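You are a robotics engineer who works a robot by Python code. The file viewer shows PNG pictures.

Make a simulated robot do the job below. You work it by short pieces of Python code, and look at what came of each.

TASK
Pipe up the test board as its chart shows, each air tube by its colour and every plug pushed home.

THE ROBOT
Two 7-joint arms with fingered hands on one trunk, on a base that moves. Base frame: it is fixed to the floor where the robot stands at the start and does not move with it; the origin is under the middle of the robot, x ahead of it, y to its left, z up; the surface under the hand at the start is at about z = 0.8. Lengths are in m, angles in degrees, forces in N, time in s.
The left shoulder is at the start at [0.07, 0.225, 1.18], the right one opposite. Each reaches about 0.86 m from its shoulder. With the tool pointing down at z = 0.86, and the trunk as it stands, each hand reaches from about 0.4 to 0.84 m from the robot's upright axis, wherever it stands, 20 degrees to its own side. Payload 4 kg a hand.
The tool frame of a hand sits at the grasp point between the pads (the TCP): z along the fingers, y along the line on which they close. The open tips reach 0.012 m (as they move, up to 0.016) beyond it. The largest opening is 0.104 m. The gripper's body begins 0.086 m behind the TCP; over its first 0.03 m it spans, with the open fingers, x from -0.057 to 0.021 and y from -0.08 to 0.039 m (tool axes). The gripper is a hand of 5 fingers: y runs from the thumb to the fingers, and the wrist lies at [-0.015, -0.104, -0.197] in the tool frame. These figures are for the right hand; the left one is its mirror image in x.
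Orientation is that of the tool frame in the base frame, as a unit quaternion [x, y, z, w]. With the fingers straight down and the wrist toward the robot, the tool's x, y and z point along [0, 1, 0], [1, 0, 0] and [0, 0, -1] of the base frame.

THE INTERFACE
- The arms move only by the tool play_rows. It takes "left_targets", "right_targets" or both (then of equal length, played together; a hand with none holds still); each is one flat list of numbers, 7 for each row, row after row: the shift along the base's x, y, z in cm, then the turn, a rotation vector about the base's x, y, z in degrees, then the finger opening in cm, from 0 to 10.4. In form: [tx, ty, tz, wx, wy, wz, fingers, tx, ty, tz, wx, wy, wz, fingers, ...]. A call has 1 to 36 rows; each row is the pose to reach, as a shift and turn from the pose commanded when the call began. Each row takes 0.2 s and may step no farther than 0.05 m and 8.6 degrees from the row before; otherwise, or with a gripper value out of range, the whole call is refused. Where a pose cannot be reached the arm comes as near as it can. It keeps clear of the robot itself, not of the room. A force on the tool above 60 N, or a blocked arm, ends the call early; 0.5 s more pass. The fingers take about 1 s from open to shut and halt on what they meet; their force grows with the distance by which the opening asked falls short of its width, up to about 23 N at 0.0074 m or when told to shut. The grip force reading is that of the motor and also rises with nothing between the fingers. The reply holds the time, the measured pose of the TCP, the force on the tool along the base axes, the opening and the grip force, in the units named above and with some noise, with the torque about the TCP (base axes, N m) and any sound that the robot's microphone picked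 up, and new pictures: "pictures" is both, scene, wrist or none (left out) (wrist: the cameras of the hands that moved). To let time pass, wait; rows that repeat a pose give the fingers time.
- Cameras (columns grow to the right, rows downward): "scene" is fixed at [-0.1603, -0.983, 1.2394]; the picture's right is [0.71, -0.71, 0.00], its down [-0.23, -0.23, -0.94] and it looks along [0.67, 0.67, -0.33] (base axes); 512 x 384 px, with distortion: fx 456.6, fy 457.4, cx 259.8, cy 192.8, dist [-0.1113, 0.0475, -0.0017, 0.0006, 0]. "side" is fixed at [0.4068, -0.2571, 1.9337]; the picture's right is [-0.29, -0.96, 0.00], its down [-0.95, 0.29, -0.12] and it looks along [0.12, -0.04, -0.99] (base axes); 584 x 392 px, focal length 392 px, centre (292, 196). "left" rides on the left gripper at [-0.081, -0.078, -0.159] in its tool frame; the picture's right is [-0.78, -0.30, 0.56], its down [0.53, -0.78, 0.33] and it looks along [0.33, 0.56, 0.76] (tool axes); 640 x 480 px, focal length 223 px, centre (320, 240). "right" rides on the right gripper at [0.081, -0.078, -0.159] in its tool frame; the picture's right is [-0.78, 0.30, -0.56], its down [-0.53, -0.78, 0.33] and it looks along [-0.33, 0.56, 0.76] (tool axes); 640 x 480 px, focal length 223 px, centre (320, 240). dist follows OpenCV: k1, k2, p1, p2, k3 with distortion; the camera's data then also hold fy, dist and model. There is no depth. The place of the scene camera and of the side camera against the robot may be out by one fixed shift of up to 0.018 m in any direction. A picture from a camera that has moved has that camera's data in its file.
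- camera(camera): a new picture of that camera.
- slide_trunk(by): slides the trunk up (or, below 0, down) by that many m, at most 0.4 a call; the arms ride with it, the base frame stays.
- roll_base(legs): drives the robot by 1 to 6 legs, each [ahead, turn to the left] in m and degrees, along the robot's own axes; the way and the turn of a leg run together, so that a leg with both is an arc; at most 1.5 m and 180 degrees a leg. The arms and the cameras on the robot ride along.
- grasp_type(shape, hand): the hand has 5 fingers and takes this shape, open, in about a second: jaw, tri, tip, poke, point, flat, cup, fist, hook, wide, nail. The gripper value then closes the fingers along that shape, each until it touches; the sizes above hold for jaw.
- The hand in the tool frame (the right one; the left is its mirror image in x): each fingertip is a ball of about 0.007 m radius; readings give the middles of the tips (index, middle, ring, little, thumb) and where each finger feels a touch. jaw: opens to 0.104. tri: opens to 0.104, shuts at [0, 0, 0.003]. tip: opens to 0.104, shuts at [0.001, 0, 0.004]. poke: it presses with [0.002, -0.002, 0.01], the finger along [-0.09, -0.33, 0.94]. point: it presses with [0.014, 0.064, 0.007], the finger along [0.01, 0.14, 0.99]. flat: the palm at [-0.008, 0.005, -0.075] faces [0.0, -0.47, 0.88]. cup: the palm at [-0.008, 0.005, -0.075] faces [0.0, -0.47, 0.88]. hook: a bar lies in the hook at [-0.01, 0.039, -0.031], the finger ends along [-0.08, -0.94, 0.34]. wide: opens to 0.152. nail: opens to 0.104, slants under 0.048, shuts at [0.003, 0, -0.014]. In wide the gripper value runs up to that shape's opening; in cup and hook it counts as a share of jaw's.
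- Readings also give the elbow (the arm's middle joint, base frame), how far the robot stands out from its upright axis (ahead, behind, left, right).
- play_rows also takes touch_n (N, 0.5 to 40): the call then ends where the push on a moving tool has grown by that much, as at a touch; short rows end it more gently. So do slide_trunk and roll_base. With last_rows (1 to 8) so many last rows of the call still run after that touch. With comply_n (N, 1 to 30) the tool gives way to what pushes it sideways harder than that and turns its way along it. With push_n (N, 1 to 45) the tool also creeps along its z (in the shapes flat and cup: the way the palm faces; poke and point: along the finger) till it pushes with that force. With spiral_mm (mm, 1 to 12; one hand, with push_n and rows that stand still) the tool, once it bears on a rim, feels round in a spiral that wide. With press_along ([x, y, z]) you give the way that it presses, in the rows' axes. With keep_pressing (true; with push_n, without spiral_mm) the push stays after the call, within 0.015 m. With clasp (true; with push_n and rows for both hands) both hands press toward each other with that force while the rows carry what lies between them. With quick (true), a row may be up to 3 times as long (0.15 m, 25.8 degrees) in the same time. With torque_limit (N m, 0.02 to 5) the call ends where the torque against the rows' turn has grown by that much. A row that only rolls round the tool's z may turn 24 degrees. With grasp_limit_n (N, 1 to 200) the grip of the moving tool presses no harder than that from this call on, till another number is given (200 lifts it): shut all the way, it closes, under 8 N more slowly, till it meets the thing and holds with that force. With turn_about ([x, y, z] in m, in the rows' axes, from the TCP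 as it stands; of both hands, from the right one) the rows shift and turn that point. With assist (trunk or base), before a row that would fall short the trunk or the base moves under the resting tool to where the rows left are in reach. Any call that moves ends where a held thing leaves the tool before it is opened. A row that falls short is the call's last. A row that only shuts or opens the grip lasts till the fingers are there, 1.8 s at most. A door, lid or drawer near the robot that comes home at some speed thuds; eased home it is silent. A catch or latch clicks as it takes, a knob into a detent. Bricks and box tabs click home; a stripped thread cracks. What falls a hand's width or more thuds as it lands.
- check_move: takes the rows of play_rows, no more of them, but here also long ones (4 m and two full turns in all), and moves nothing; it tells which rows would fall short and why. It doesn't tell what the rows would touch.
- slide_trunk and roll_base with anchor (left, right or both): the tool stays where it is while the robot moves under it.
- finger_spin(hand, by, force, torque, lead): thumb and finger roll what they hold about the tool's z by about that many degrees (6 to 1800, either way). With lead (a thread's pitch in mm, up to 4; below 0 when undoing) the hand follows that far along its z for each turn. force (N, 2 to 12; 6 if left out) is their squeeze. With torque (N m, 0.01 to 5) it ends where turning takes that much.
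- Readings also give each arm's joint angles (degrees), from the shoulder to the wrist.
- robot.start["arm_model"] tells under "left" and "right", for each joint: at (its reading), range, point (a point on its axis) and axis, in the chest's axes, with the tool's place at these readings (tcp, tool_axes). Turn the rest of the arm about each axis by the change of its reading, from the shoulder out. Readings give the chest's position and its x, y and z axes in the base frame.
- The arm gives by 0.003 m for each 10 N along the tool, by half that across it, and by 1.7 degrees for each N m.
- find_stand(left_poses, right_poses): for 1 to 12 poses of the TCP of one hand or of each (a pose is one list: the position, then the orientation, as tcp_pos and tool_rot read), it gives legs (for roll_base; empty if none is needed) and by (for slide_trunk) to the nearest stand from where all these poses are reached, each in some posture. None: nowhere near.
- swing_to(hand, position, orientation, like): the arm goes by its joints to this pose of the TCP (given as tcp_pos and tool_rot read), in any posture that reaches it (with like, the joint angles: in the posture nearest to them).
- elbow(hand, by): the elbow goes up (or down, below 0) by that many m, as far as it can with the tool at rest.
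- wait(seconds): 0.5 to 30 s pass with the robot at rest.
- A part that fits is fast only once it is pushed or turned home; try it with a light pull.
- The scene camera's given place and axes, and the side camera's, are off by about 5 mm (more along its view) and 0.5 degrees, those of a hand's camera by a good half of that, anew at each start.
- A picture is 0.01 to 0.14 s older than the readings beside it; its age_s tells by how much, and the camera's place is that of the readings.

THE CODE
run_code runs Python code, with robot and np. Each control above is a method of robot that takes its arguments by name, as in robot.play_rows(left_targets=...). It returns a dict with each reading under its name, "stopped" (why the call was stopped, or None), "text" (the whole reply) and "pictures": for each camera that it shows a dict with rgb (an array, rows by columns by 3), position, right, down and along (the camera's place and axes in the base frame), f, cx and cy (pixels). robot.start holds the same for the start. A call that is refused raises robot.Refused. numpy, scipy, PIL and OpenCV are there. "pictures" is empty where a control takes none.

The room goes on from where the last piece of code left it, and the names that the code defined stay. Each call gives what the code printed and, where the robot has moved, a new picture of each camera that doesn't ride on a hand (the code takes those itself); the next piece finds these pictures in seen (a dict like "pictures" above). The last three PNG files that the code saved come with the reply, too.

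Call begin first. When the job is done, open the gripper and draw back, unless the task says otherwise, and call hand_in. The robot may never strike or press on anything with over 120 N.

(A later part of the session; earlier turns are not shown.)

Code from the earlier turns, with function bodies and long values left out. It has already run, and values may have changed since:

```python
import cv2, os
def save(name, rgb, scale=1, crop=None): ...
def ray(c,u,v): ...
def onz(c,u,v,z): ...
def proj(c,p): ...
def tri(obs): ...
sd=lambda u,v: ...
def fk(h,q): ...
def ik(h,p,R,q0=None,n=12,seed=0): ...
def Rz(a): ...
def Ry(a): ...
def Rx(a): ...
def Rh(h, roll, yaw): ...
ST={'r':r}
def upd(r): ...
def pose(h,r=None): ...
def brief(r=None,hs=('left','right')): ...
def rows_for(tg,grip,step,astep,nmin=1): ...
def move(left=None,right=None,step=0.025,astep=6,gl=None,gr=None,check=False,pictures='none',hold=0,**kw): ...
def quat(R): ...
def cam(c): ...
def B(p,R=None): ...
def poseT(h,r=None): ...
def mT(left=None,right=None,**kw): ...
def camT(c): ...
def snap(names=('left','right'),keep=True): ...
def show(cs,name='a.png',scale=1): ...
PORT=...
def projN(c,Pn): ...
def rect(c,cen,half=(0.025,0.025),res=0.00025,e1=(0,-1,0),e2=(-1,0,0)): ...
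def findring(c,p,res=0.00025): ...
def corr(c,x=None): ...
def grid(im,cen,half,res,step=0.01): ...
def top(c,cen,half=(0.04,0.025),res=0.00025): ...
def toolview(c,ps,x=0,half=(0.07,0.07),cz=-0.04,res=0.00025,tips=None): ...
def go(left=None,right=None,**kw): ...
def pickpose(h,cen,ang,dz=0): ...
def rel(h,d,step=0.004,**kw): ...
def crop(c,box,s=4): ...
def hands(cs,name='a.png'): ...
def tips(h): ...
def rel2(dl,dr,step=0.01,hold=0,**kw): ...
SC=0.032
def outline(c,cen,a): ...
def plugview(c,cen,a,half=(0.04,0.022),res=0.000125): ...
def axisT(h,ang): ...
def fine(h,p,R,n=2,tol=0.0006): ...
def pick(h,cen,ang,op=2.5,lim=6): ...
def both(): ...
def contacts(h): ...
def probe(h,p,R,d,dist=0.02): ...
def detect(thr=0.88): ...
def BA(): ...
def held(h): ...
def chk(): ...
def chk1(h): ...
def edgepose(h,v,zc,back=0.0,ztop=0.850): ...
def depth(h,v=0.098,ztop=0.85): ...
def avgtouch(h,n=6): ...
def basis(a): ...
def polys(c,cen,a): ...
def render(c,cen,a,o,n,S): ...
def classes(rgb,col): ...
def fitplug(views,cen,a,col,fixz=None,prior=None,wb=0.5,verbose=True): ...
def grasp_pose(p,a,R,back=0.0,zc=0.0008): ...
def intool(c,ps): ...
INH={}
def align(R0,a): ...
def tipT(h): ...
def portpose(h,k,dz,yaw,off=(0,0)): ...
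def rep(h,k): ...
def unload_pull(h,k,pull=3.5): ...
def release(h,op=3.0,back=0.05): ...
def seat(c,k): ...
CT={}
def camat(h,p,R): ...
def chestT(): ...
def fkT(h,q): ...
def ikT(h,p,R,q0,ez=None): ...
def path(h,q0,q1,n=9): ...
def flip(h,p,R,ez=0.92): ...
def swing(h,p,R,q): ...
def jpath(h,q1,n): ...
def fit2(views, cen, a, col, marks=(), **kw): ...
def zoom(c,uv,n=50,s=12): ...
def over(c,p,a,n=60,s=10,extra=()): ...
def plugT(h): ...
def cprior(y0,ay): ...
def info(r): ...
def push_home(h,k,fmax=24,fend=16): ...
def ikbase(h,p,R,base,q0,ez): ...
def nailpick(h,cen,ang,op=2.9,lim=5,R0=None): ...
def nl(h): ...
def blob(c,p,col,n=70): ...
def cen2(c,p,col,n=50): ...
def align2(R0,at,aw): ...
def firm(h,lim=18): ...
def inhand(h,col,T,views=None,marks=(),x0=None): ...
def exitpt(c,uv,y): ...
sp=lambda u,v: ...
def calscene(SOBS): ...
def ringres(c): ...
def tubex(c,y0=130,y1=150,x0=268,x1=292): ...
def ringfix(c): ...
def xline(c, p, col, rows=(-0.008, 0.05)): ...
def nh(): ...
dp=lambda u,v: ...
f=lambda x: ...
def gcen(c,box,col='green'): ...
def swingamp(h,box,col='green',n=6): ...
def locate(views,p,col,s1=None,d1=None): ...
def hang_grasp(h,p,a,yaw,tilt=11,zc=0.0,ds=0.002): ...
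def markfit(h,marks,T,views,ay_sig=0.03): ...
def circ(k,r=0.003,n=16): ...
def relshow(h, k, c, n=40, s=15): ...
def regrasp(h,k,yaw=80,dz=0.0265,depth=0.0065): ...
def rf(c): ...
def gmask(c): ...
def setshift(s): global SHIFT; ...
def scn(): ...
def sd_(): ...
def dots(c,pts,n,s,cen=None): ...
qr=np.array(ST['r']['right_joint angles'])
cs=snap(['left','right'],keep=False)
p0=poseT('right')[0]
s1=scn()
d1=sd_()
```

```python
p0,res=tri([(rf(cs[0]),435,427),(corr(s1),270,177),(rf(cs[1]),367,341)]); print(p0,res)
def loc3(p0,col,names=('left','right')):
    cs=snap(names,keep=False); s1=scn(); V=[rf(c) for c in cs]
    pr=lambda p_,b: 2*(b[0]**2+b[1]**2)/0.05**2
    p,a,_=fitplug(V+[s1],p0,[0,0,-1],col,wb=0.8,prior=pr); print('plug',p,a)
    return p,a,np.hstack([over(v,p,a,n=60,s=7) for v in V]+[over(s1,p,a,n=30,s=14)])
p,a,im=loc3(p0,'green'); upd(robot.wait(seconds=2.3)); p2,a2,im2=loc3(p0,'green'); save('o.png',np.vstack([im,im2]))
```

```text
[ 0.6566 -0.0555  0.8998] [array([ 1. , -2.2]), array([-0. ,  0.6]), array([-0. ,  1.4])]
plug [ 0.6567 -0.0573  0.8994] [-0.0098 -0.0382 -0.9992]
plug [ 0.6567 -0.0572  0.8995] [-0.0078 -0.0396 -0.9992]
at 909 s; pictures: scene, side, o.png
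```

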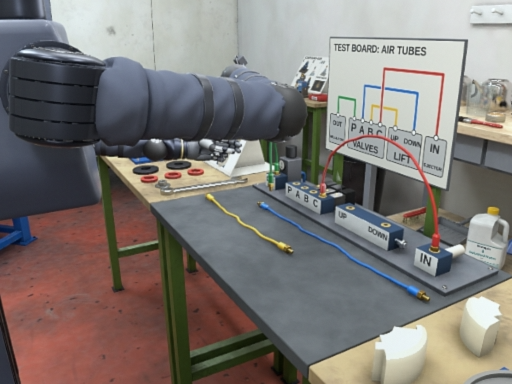

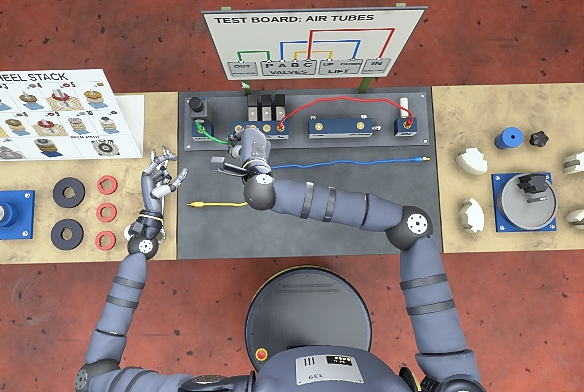

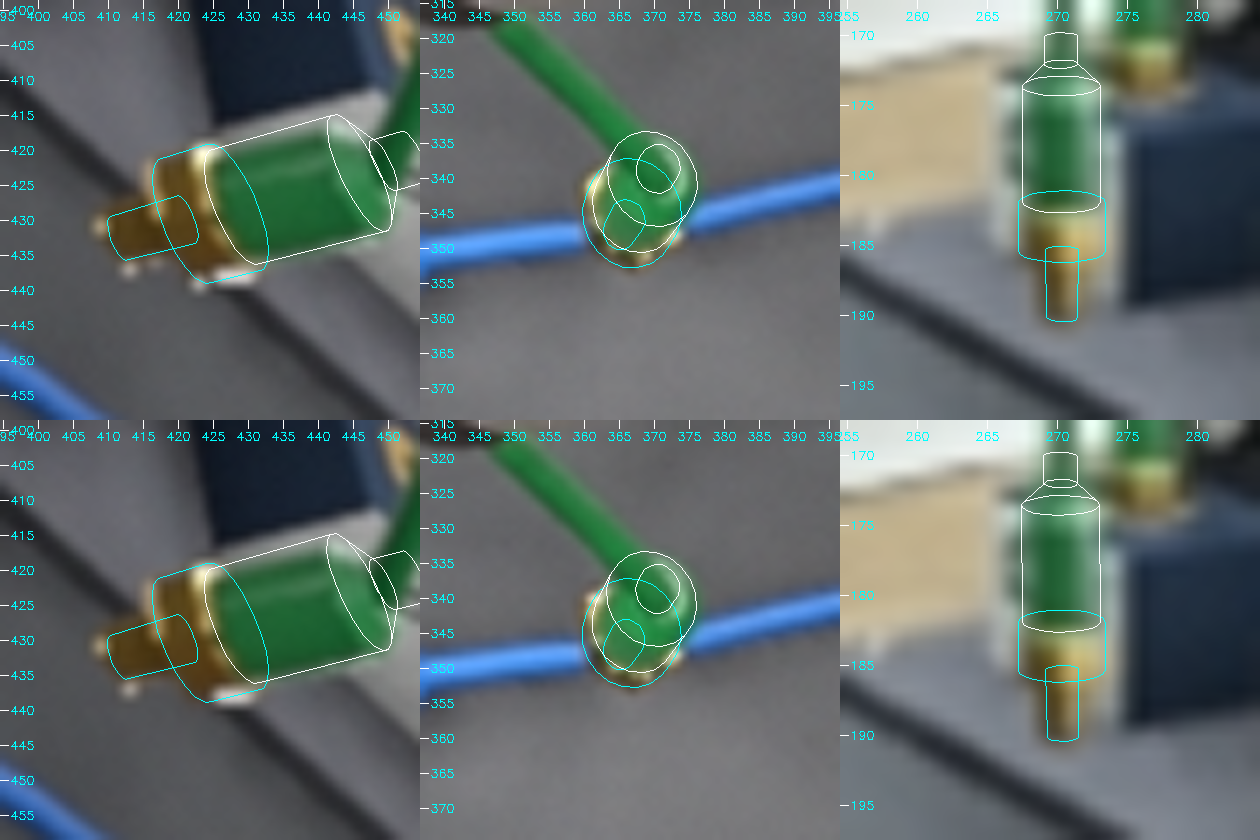

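```python
def balls(c,h,cen,n=60,s=10,plug=None):
    cc=corr(c); im,o,s=zoom(c,proj(cc,cen),n,s); p,R=poseT(h)
    for i in (0,1,4):
        b=p+R@np.array(ST['r'][h+'_fingertips'][i]); d=b-cc['position']; e1,e2=basis(d/np.linalg.norm(d))
        uv=np.array([proj(cc,b+0.007*(e1*np.cos(t)+e2*np.sin(t))) for t in np.linspace(0,6.283,24)])
        cv2.polylines(im,[((uv-o+0.5)*s-0.5).astype(np.int32)],True,(255,0,255),1)
    if plug is not None:
        for uv,k in polys(cc,*plug)[:5]:
            cv2.polylines(im,[cv2.convexHull(((uv-o+0.5)*s-0.5).astype(np.float32)).astype(np.int32)],True,(255,255,255) if k==1 else (0,255,255),1)
    return im
pg,ag=p2,np.array([0,0,-1.])
print(ikT('left',pg,Rh('left',82,70),np.array(ST['r']['left_joint angles']),ez=0.93))
go(left=(np.array([0.61,0.03,0.91]),Rh('left',82,60)),step=0.015,astep=3)
hang_grasp('left',pg,ag,70,tilt=7,zc=0.0022,ds=0.002); both()
cs=snap(['left','right'],keep=False); s1=scn(); print(ringres(cs[0]),ringres(cs[1]))
save('o.png',np.hstack([balls(cs[0],'left',pg,plug=(pg,ag)),balls(cs[1],'left',pg,plug=(pg,ag)),balls(s1,'left',pg,n=30,s=20,plug=(pg,ag))]))
```

```text
(array([ 29.6533,  33.891 , -68.3002, 109.7399, 136.0639,  84.1018,  -5.0654]), np.float64(2.5180932786707707e-05))
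0 (array([-0.0024, -0.0008,  0.0027]), array([0.9925, 0.0031, 0.122 ]))
t 915.6 stopped None
  left pT [ 0.6541 -0.0555  0.8974] F [0.32, -0.04, -0.1] w 0.0306 g 0.0 q [ 11.  24. -45. 109. 124.  68. -16.] elb [0.23 0.14 0.88]
  right pT [ 0.6978 -0.003   0.9945] F [-0.06, -0.11, -0.05] w 0.0 g 3.6 q [ 80.  -5. -84.  75.  34. -72. 118.] elb [ 0.47 -0.38  1.13]
   left tips [[-0.0087, 0.0232, 0.0038], [0.0093, 0.0229, 0.0037], [-0.0001, -0.0242, 0.0035]] touch None
   right tips [[0.01, 0.0036, 0.0047], [-0.0074, 0.003, 0.006], [0.0017, -0.0141, 0.0042]] touch None
{'B': (array([0.3, 1.4]), (np.float64(-1.5), np.float64(-1.75))), 'UP': (array([0.5, 2.1]), (np.float64(-1.75), np.float64(-1.25)))} {'DOWN': (array([-0.,  0.]), (np.float64(0.0), np.float64(0.0)))}
at 916 s; pictures: scene, side, o.png
```

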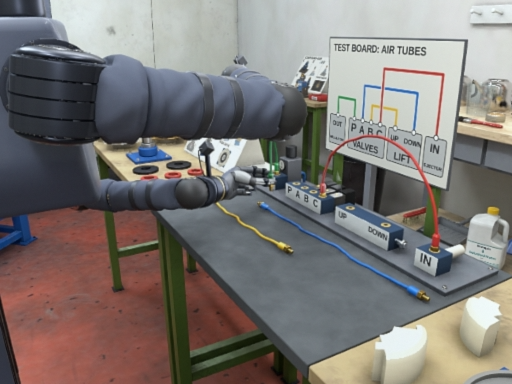

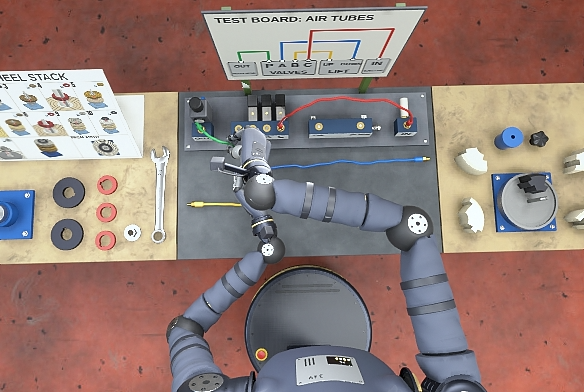

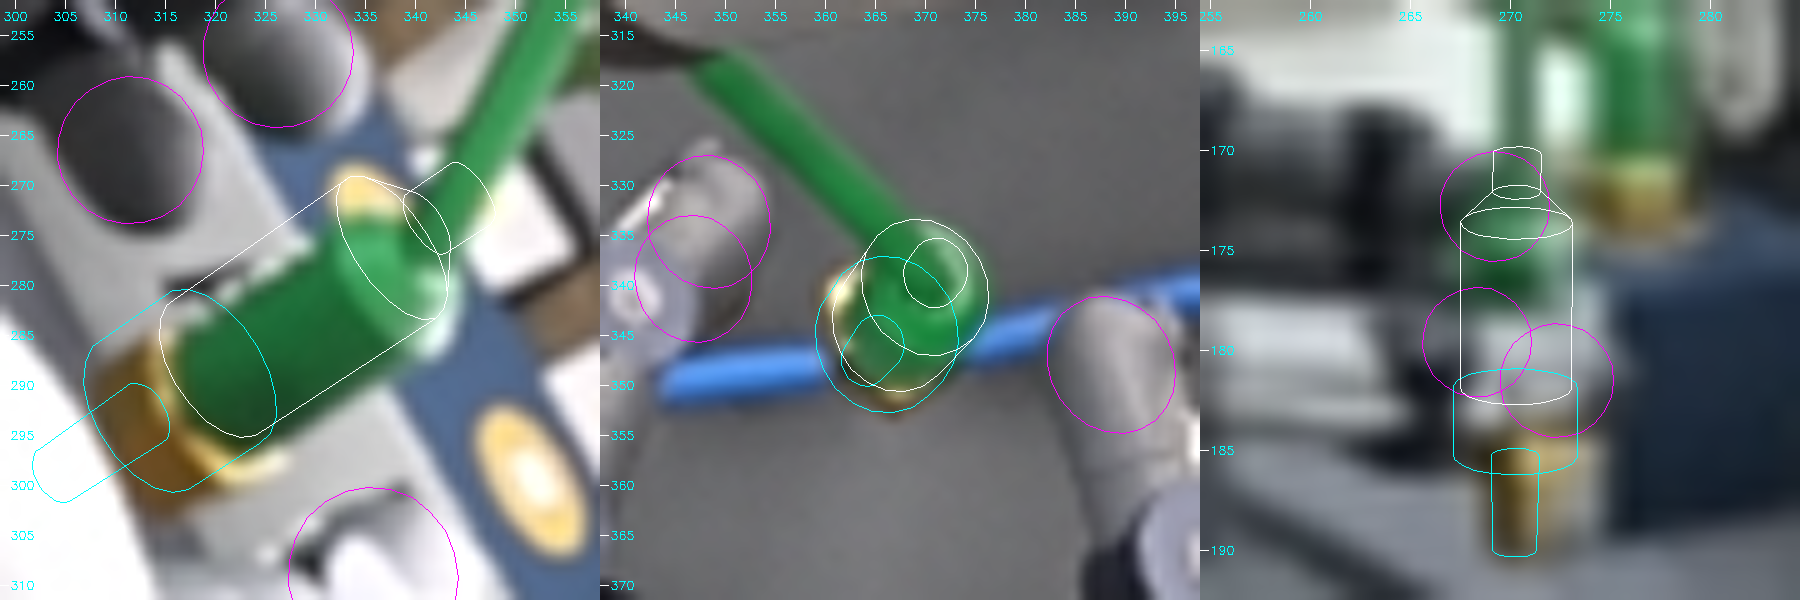

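```python
rel('left',[0,0,0],hold=2,g=0.0,grasp_limit_n=5); tips('left'); print(avgtouch('left',6))
cs=snap(['left','right'],keep=False); s1=scn()
save('o.png',np.hstack([balls(cs[0],'left',pg,plug=plugT('left')),balls(cs[1],'left',pg,plug=plugT('left')),balls(s1,'left',pg,n=30,s=20,plug=plugT('left'))]))
```

```text
left tips [[-0.0088, 0.0107, 0.0038], [0.009, 0.0106, 0.0047], [0.0004, -0.0149, 0.0032]] touch [[-0.0091, 0.0058, 0.0035], [0.0088, 0.006, 0.0044], None, None, [0.0004, -0.0092, 0.003]]
[[-0.009   0.0058  0.004 ]
 [ 0.0089  0.0061  0.004 ]
 [ 0.     -0.0097  0.003 ]]
at 920 s; pictures: scene, side, o.png
```

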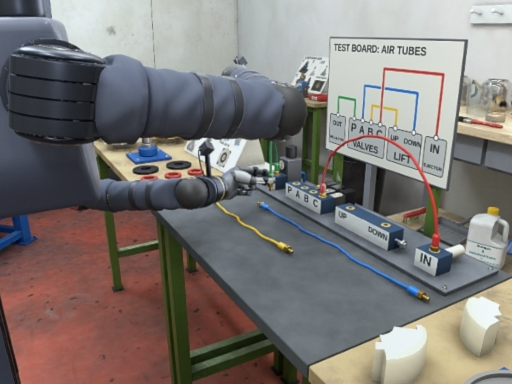

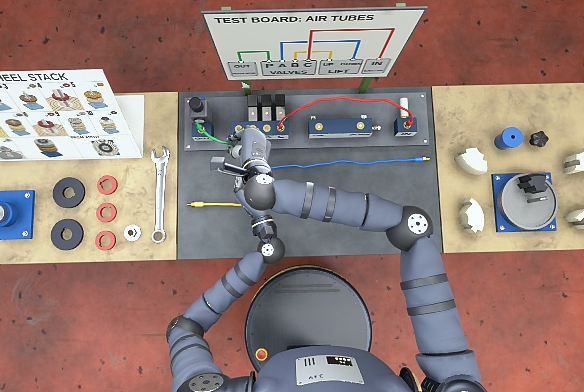

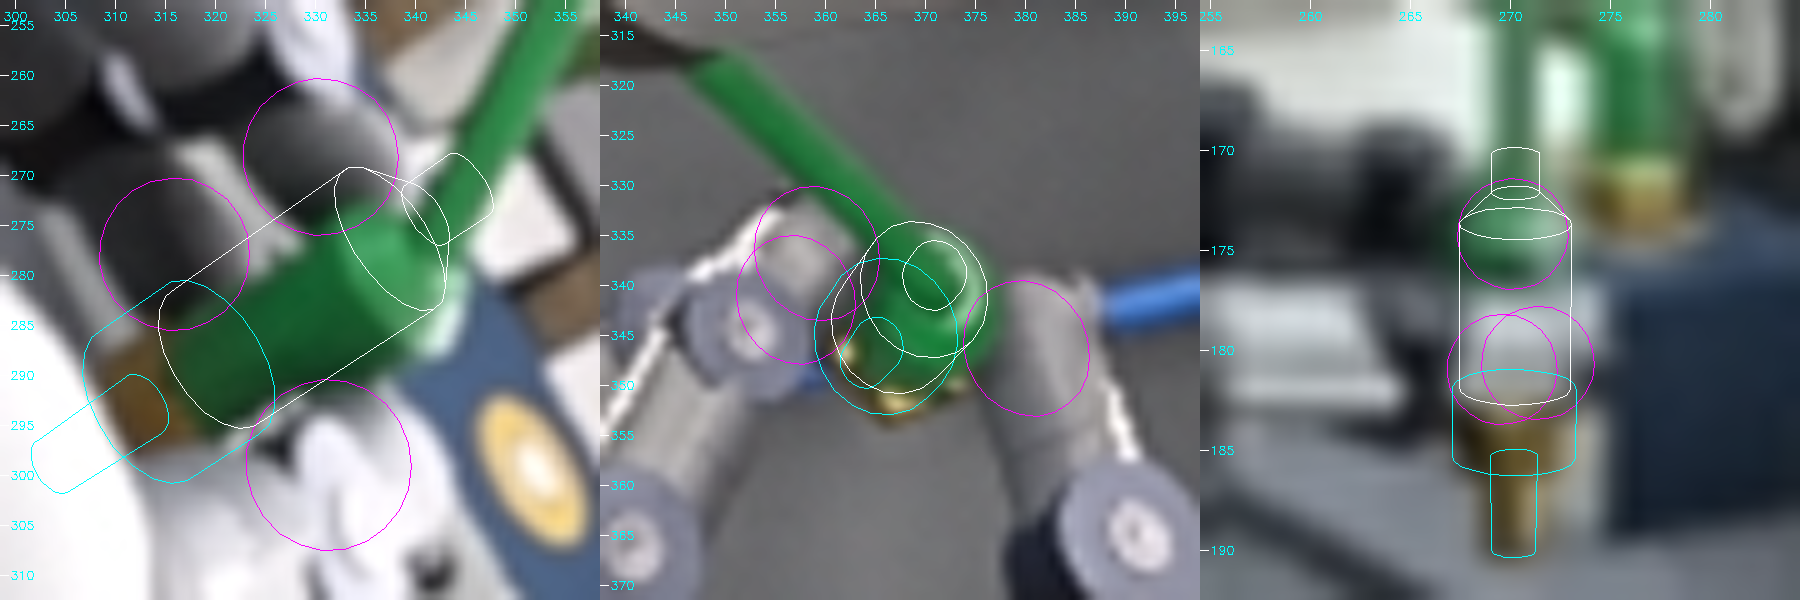

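```python
rel('left',[0,0,0],hold=3,grasp_limit_n=10); rel('left',[0,0,0],hold=3,grasp_limit_n=15); brief(hs=['left']); T=avgtouch('left',5); print(T); chk1('left')
cs=snap(['left','right'],keep=False); s1=scn()
pq,aq,_=fitplug([cs[0],cs[1],s1],*plugT('left'),'green',wb=0.8); p_,R_=poseT('left'); print(R_.T@(pq-p_),R_.T@aq)
save('o.png',np.hstack([balls(cs[0],'left',pg,plug=(pq,aq)),balls(cs[1],'left',pg,plug=(pq,aq)),balls(s1,'left',pg,n=30,s=20,plug=(pq,aq))]))
rel('right',[0,0,0],g=3.5,hold=2); p_,R_=poseT('right'); rel('right',-R_[:,2]*0.05,step=0.008); chk1('left')
```

```text
t 922.1 stopped None
  left pT [ 0.654  -0.0554  0.8973] F [0.16, 0.07, 0.1] w 0.0073 g 14.9 q [ 11.  24. -45. 109. 124.  68. -16.] elb [0.23 0.15 0.88]
[[-0.0086  0.0062  0.005 ]
 [ 0.0081  0.0062  0.0037]
 [-0.0011 -0.0089  0.003 ]]
[-0.0041 -0.002   0.0016] [ 0.9849 -0.0419  0.1677]
at 928 s; pictures: scene, side, o.png
```

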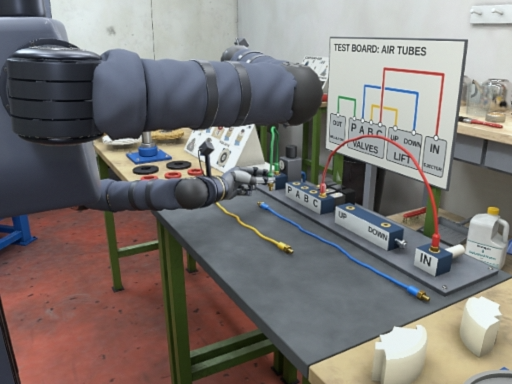

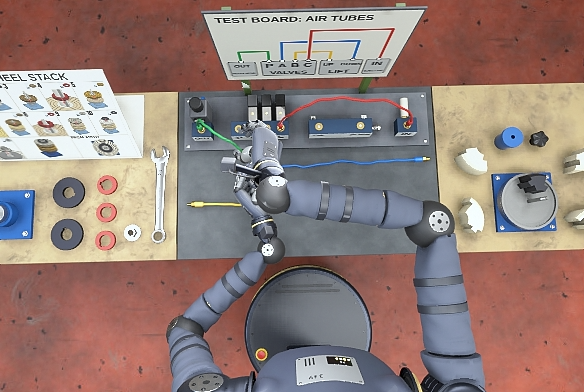

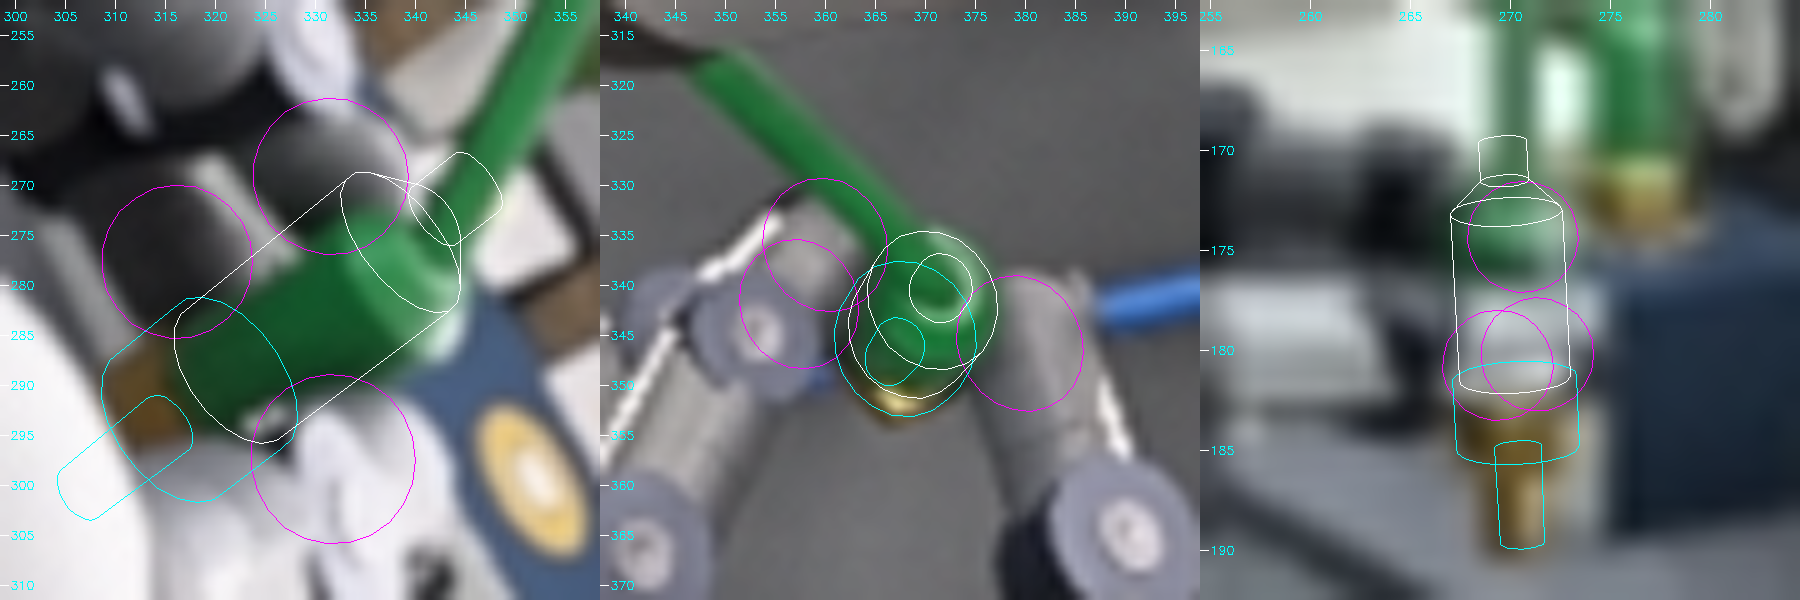

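```python
qr=np.array(ST['r']['right_joint angles'])
for roll,yaw,p in ((65,35,[0.71,-0.19,0.90]),(70,30,[0.71,-0.19,0.90]),(60,20,[0.70,-0.18,0.89]),(70,15,[0.70,-0.17,0.89]),(75,10,[0.70,-0.17,0.885]),(75,0,[0.69,-0.17,0.885])):
    c=camat('right',p,Rh('right',roll,yaw)); q,e=ikT('right',np.array(p),Rh('right',roll,yaw),qr,ez=1.0)
    print(roll,yaw,np.round(c['position'],3),np.round(proj(c,PORT['P'])),np.round(proj(c,PORT['B'])),round(np.linalg.norm(c['position']-PORT['P']),3),np.round(q),round(e,2))
```

```text
65 35 [ 0.573 -0.235  1.044] [204. 328.] [252. 301.] 0.365 [ 53.  27. -80.  98. -11. -54. 154.] 0.0
70 30 [ 0.572 -0.257  1.033] [221. 321.] [263. 297.] 0.376 [ 52.  30. -81.  97. -17. -44. 161.] 0.0
60 20 [ 0.584 -0.247  1.043] [214. 277.] [260. 263.] 0.367 [ 52.  30. -75.  96.   3. -38. 132.] 0.0
70 15 [ 0.584 -0.271  1.023] [243. 277.] [282. 263.] 0.374 [ 52.  31. -79.  91. -12. -23. 152.] 0.0
75 10 [ 0.591 -0.292  1.006] [255. 272.] [290. 259.] 0.379 [ 51.  31. -79.  86. -31. -12. 172.] 0.0
75 0 [ 0.604 -0.309  1.006] [270. 251.] [302. 243.] 0.386 [ 52.  31. -78.  81.  -5.   3. 144.] 0.0
at 928 s; pictures: none, as the robot has not moved
```

```python
INH['left']=(np.array([-0.0015,-0.0016,0.0028]),np.array([0.996,0.0,0.09]))
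go(right=(np.array([0.66,-0.22,1.02]),Rh('right',55,35)),step=0.015,astep=3); chk1('left')
upd(robot.elbow(hand='left',by=0.04)); chk1('left')
pl,Rl=portpose('left','P',0.025,78)
go(left=(pl+[-0.04,-0.015,0.005],Rl),right=(np.array([0.705,-0.195,0.915]),Rh('right',66,45)),step=0.008,astep=2); chk1('left')
pl,Rl=portpose('left','P',0.015,78)
go(left=(pl,Rl),step=0.005,hold=2); both(); rep('left','P')
cs=snap(['left','right'],keep=False); s1=scn(); show(cs,'h.png'); print(ringres(cs[0]),ringres(cs[1]))
save('o.png',np.hstack([balls(cs[0],'left',plugT('left')[0],plug=plugT('left')),relshow('left','P',rf(cs[1]),n=50,s=12),relshow('left','P',s1,n=30,s=20)]))
```

```text
t 938.2 stopped None
  left pT [0.7701 0.0021 0.8977] F [0.33, -0.07, -0.64] w 0.0069 g 15.4 q [ 35.  27. -58.  86. 136.  72.  -0.] elb [0.33 0.16 0.94]
  right pT [ 0.7061 -0.1955  0.9165] F [-0.42, 0.09, 0.16] w 0.035 g 0.0 q [ 48.  23. -73. 101. -15. -67. 151.] elb [ 0.38 -0.54  0.97]
   left tips [[-0.0087, 0.01, 0.005], [0.0084, 0.0103, 0.004], [-0.0014, -0.0142, 0.0029]] touch [[-0.009, 0.0059, 0.0049], [0.0075, 0.0048, 0.0039], None, None, [-0.0012, -0.0092, 0.0033]]
   right tips [[0.0092, 0.0242, 0.0037], [-0.0082, 0.0253, 0.0038], [0.0005, -0.0257, 0.0029]] touch None
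left P tip-port mm [-2.6  0.  16.6] axis [-0.002  0.003 -1.   ] F [ 0.3  0.  -0.6] w 0.0069 g 15.4 | None []
{'A': (array([1.1, 0.8]), (np.float64(1.0), np.float64(-1.0))), 'B': (array([1.2, 0.7]), (np.float64(1.0), np.float64(-1.0)))} {'P': (array([1.2, 0.1]), (np.float64(-1.5), np.float64(-2.0))), 'A': (array([1.3, 0.2]), (np.float64(-1.75), np.float64(-2.0))), 'B': (array([1.4, 0.1]), (np.float64(-1.75), np.float64(-2.0))), 'DOWN': (array([1.8, 0.1]), (np.float64(-2.25), np.float64(-1.0)))}
at 938 s; pictures: scene, side, h.png, o.png
```

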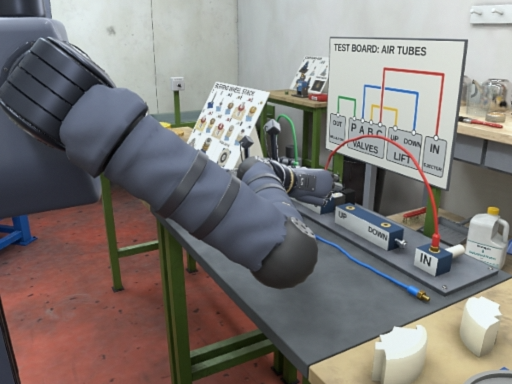

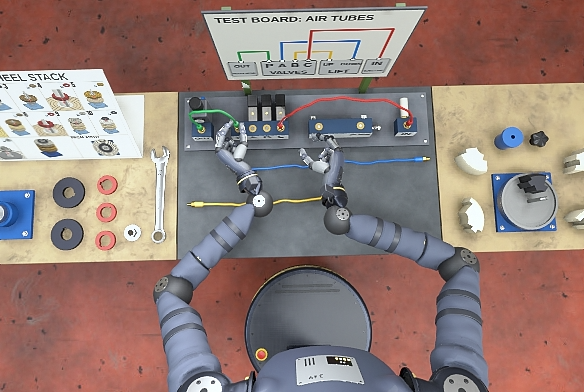

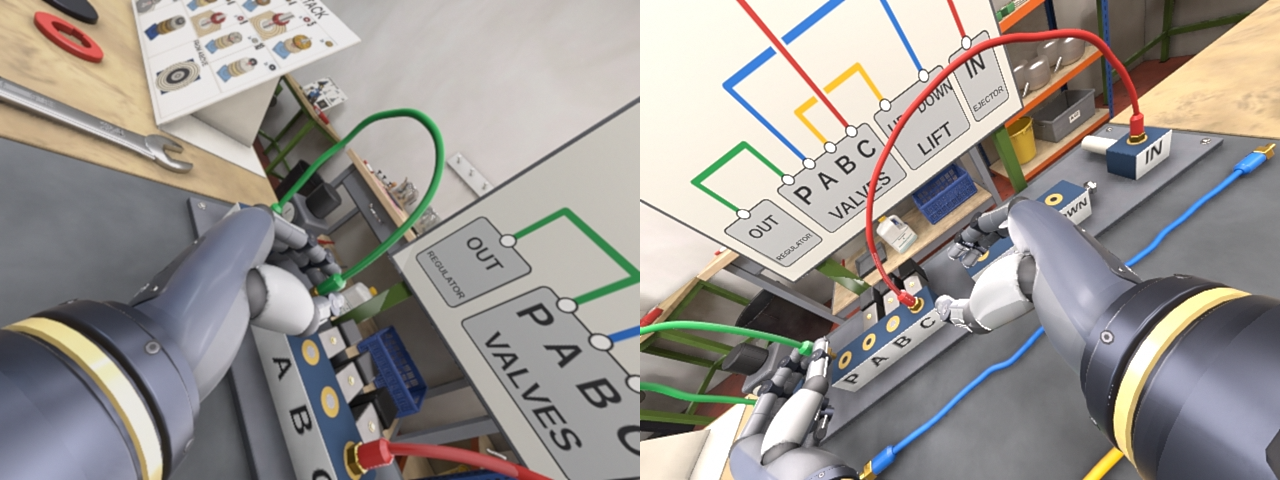

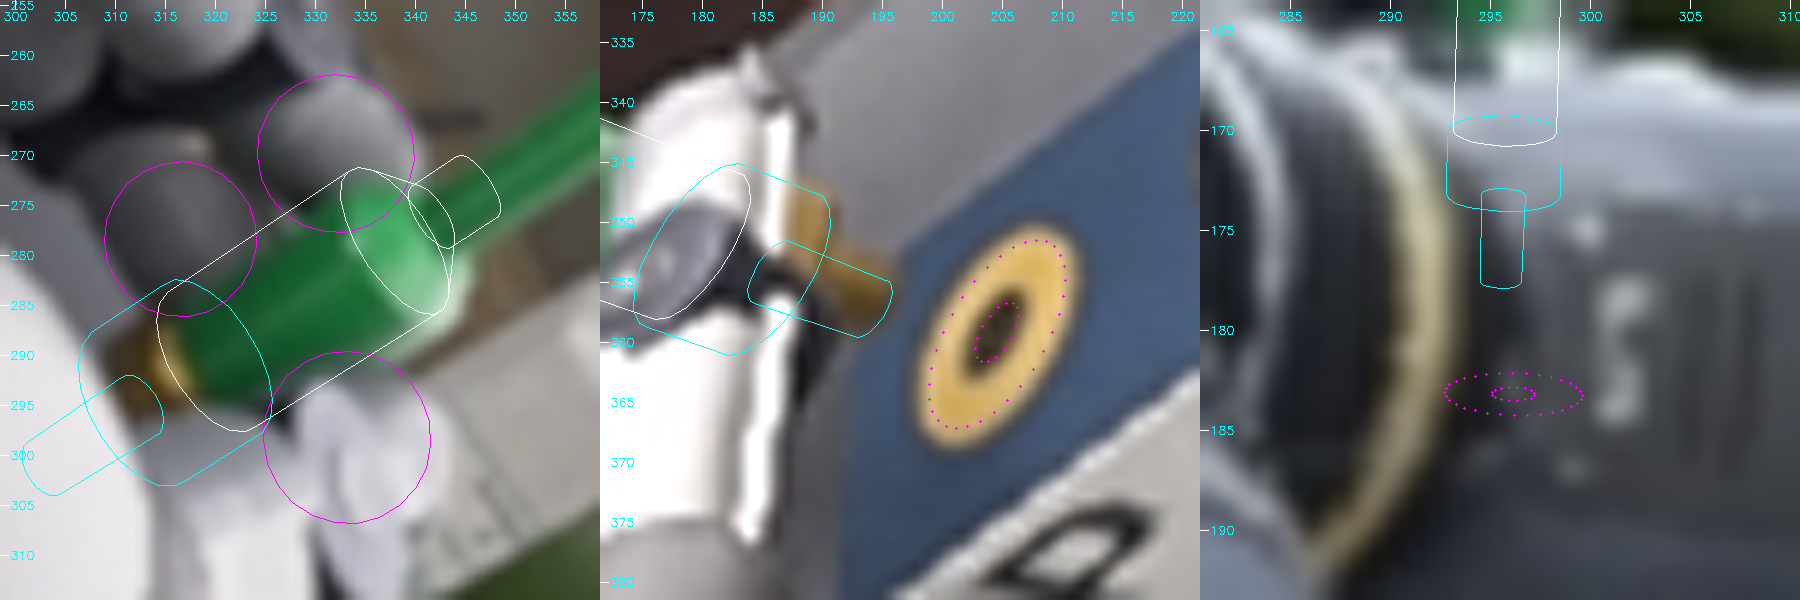

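```python
r=rel('left',[0.0013,0.0005,-0.0125],step=0.003,hold=2); rep('left','P')
def look(h,k,save_=True):
    o='right' if h=='left' else 'left'
    cs=snap([h,o],keep=False); V=[rf(c) for c in cs]; rr=[ringres(c) for c in cs]; print({k_:v[0] for k_,v in rr[0].items()},{k_:v[0] for k_,v in rr[1].items()})
    # hand pose from own ring-fixed camera
    Ac=np.stack([V[0]['right'],V[0]['down'],V[0]['along']],1); At=np.stack([CT[h]['right'],CT[h]['down'],CT[h]['along']],1); R=Ac@At.T; p=V[0]['position']-R@CT[h]['position']
    pp,aa=p+R@INH[h][0],R@INH[h][1]; print(' vis tip-port',np.round((pp+aa*SC-PORT[k])*1000,1),' read',np.round((tipT(h)-PORT[k])*1000,1))
    im2,o_,s=zoom(V[1],proj(V[1],PORT[k]+[0,0,0.01]),40,15)
    for uv,kk in polys(V[1],pp,aa)[:5]:
        cv2.polylines(im2,[cv2.convexHull(((uv-o_+0.5)*s-0.5).astype(np.float32)).astype(np.int32)],True,(255,255,255) if kk==1 else (0,255,255),1)
    for e in circ(k,0.0042)+circ(k,0.0105,32): cv2.circle(im2,tuple(((proj(V[1],e)-o_+0.5)*s-0.5).astype(int)),1,(255,0,255),-1)
    J=[np.round(proj(V[1],PORT[k]+d*0.001)-proj(V[1],PORT[k]),2) for d in np.eye(3)]; print(' J',J,'port px',np.round(proj(V[1],PORT[k]),1),'tip px',np.round(proj(V[1],pp+aa*SC),1))
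    im=np.hstack([over(V[0],pp,aa),im2]); ST['V']=V; ST['vis']=(p,R)
    if save_: save('o.png',im)
    return im
look('left','P');
```

```text
left P tip-port mm [-0.9  1.5  2.8] axis [-0.002  0.003 -1.   ] F [-0.2 -0.1 -0.1] w 0.0069 g 14.9 | None []
{'A': array([0.7, 0.7]), 'B': array([0.7, 0.7])} {'P': array([1.3, 0.2]), 'A': array([1.3, 0.2]), 'B': array([1.4, 0.1]), 'DOWN': array([1.8, 0.1])}
 vis tip-port [-0.5  0.3  2.3]  read [-0.9  1.5  2.8]
 J [array([ 0.03, -0.69]), array([-0.6 ,  0.46]), array([-0.61, -0.22])] port px [204.7 359.2] tip px [203.1 359.2]
at 940 s; pictures: scene, side, o.png
```

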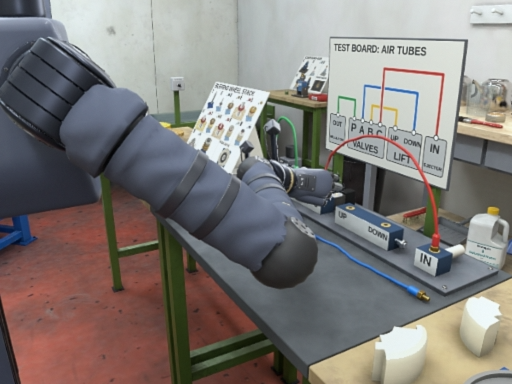

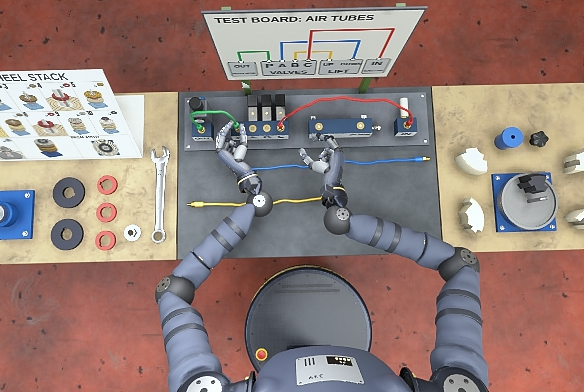

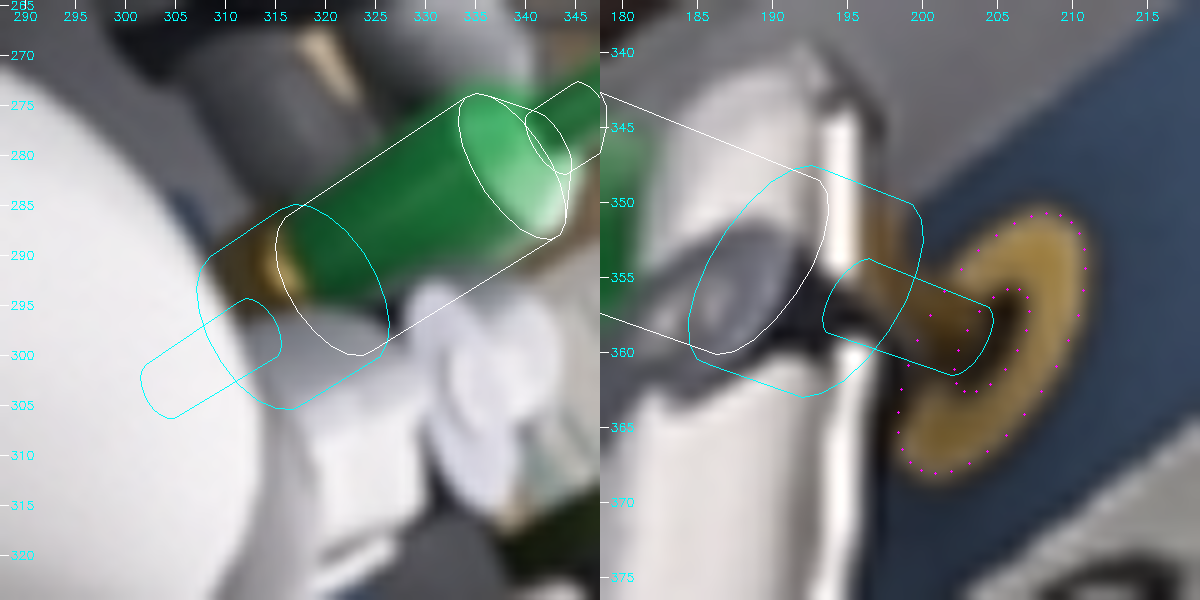

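```python
r=rel('left',[0,0,-0.009],step=0.0012,touch_n=2.5); rep('left','P'); tips('left'); i1=look('left','P')
r=rel('left',[0,0,0],hold=6,push_n=3.5,press_along=[0,0,-1]); rep('left','P'); tips('left'); i2=look('left','P')
save('o.png',np.vstack([i1,i2]))
```

```text
left P tip-port mm [-1.   0.4 -3.6] axis [-0.002  0.003 -1.   ] F [-1.   0.   0.4] w 0.0069 g 14.9 | stopped in row 8 (left hand): the force on the tool changed by as much as was asked; the commanded pose now lies on the row's line, as far along as the tool got []
   left tips [[-0.0087, 0.01, 0.005], [0.0084, 0.0103, 0.004], [-0.0014, -0.0142, 0.0029]] touch [[-0.0089, 0.006, 0.0048], [0.008, 0.005, 0.0041], None, None, [-0.0002, -0.0092, 0.0035]]
{'A': array([-0.6,  2.1]), 'B': array([-0.4,  2.5])} {'A': array([1.3, 0.2]), 'B': array([1.4, 0.1]), 'DOWN': array([1.8, 0.1])}
 vis tip-port [ 1.1 -0.  -4.8]  read [-1.   0.4 -3.6]
 J [array([ 0.03, -0.68]), array([-0.6 ,  0.46]), array([-0.6 , -0.22])] port px [204.7 359.1] tip px [207.6 359.4]
left P tip-port mm [-0.9  0.2 -4. ] axis [-0.  0. -1.] F [-0.2 -0.2  2.9] w 0.0075 g 14.9 | None []
   left tips [[-0.0087, 0.01, 0.005], [0.0084, 0.0103, 0.004], [-0.0014, -0.0142, 0.0029]] touch [[-0.0087, 0.006, 0.0049], [0.0078, 0.0055, 0.0042], None, None, [-0.0012, -0.009, 0.0031]]
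{'A': array([-0.2,  0.8]), 'B': array([-0.1,  1.2])} {'A': array([1.3, 0.2]), 'B': array([1.4, 0.1]), 'DOWN': array([1.8, 0.1])}
 vis tip-port [ 0.7 -0.1 -4.9]  read [-0.9  0.2 -4. ]
 J [array([ 0.03, -0.68]), array([-0.59,  0.46]), array([-0.6 , -0.22])] port px [204.8 359. ] tip px [207.8 359.6]
at 944 s; pictures: scene, side, o.png
```

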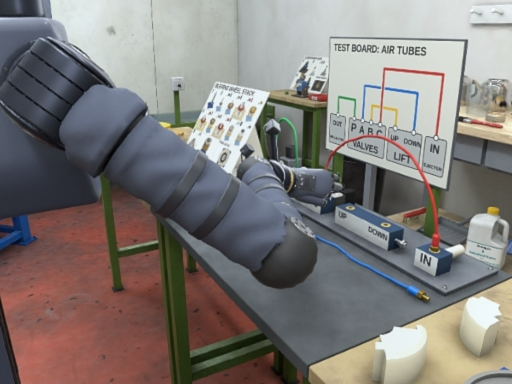

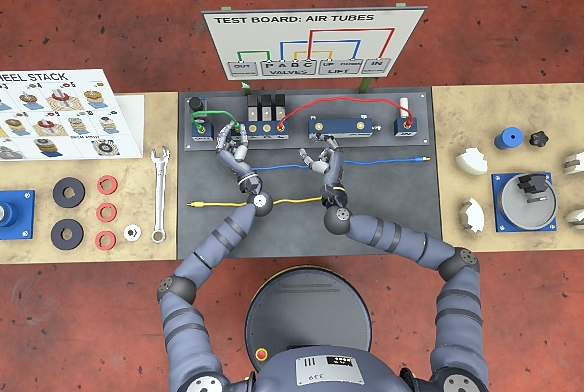

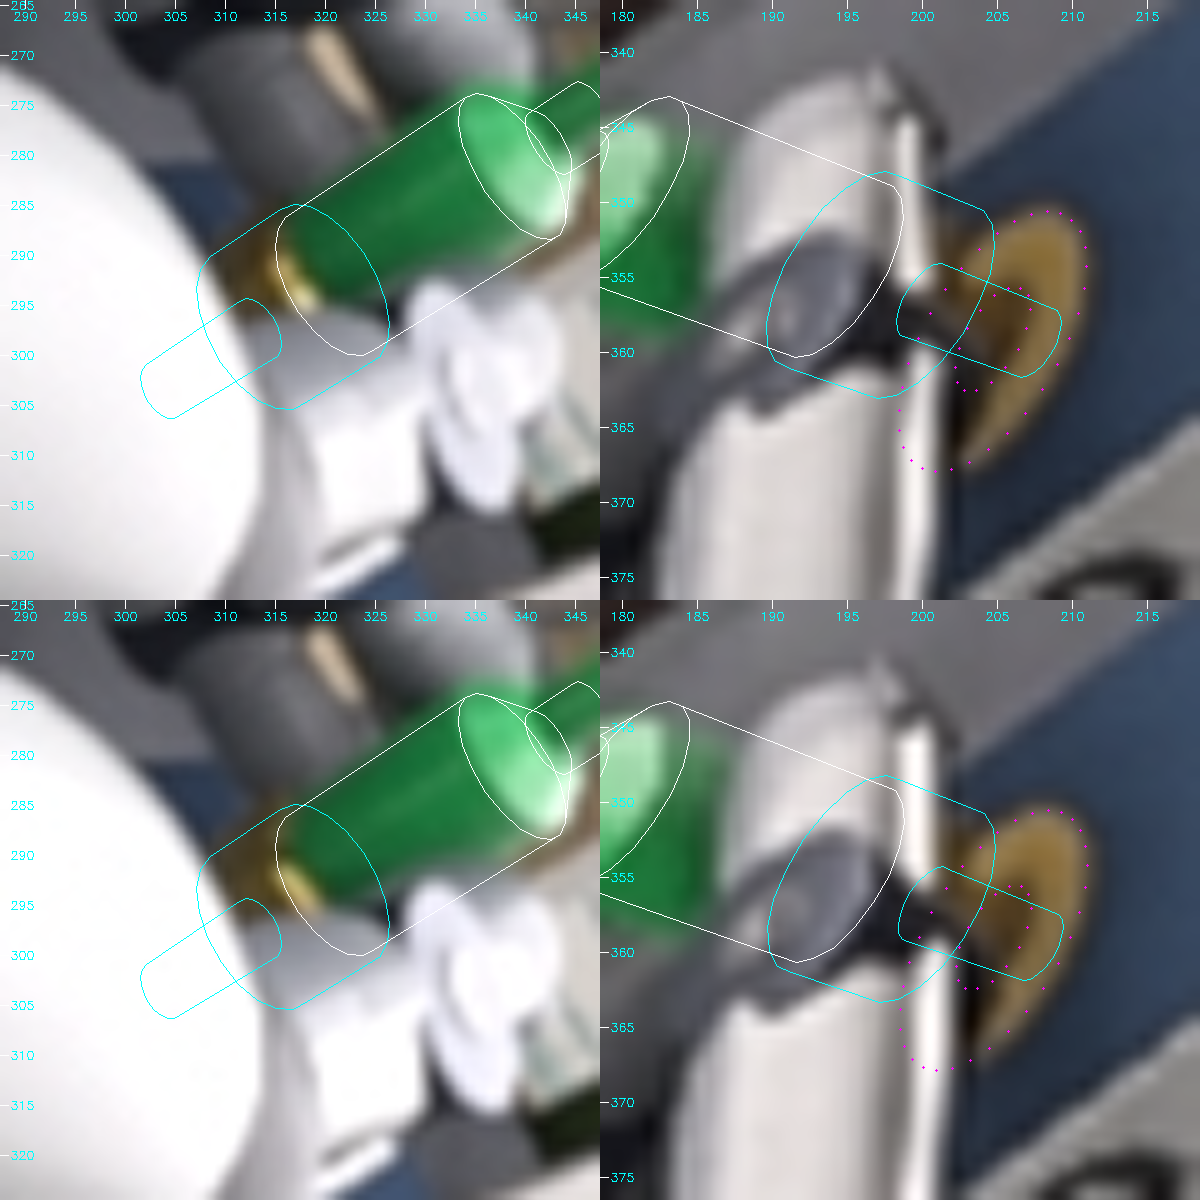

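```python
for i in range(6):
    r=rel('left',[0,0,-0.0015],hold=2); rep('left','P'); tips('left')
    if r['left_mean force'][2]>7 or not held('left'): break
look('left','P');
```

```text
left P tip-port mm [ 0.1  0.2 -5.8] axis [ 0.003  0.003 -1.   ] F [-0.   0.   4.4] w 0.0075 g 15.2 | None []
   left tips [[-0.0087, 0.01, 0.005], [0.0084, 0.0103, 0.004], [-0.0014, -0.0142, 0.0029]] touch [[-0.0091, 0.0063, 0.0046], [0.0085, 0.0051, 0.0037], None, None, [-0.0011, -0.0088, 0.0024]]
left P tip-port mm [ 0.3  0.2 -6.2] axis [ 0.003  0.003 -1.   ] F [0.1 0.2 5. ] w 0.0075 g 15.7 | None []
   left tips [[-0.0087, 0.01, 0.005], [0.0084, 0.0103, 0.004], [-0.0014, -0.0142, 0.0029]] touch [[-0.0092, 0.0064, 0.0054], [0.0083, 0.0044, 0.0033], None, None, [-0.0012, -0.0088, 0.0028]]
left P tip-port mm [-0.7  0.4 -6.3] axis [ 0.003  0.003 -1.   ] F [ 0.2 -0.2  4.7] w 0.0075 g 14.7 | None []
   left tips [[-0.0087, 0.01, 0.005], [0.0084, 0.0103, 0.004], [-0.0014, -0.0142, 0.0029]] touch [[-0.0085, 0.0065, 0.0056], [0.0083, 0.0049, 0.004], None, None, [-0.0014, -0.0098, 0.0028]]
left P tip-port mm [ 0.4  0.6 -6.7] axis [ 0.006  0.002 -1.   ] F [ 0.2 -0.1  7. ] w 0.0068 g 15.2 | None []
   left tips [[-0.0087, 0.01, 0.005], [0.0084, 0.0103, 0.004], [-0.0014, -0.0142, 0.0029]] touch [[-0.0079, 0.006, 0.0042], [0.0074, 0.0057, 0.0042], None, None, [-0.0007, -0.0088, 0.0029]]
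left P tip-port mm [ 0.5  0.7 -7.1] axis [ 0.007  0.002 -1.   ] F [ 0.  -0.1  8. ] w 0.0068 g 15.0 | None []
   left tips [[-0.0087, 0.01, 0.005], [0.0084, 0.0103, 0.004], [-0.0014, -0.0142, 0.0029]] touch [[-0.0092, 0.0056, 0.0049], [0.0075, 0.0062, 0.004], None, None, [-0.0013, -0.0089, 0.0026]]
{'A': array([0.1, 0.7]), 'B': array([0.3, 0.7])} {'A': array([0. , 0.8]), 'B': array([0.3, 0.8]), 'DOWN': array([1.1, 0.7])}
 vis tip-port [ 1.  -0.1 -9.5]  read [ 0.5  0.7 -7.1]
 J [array([ 0.03, -0.68]), array([-0.6 ,  0.46]), array([-0.6 , -0.22])] port px [205.  358.9] tip px [210.6 360.3]
at 947 s; pictures: scene, side, o.png
```

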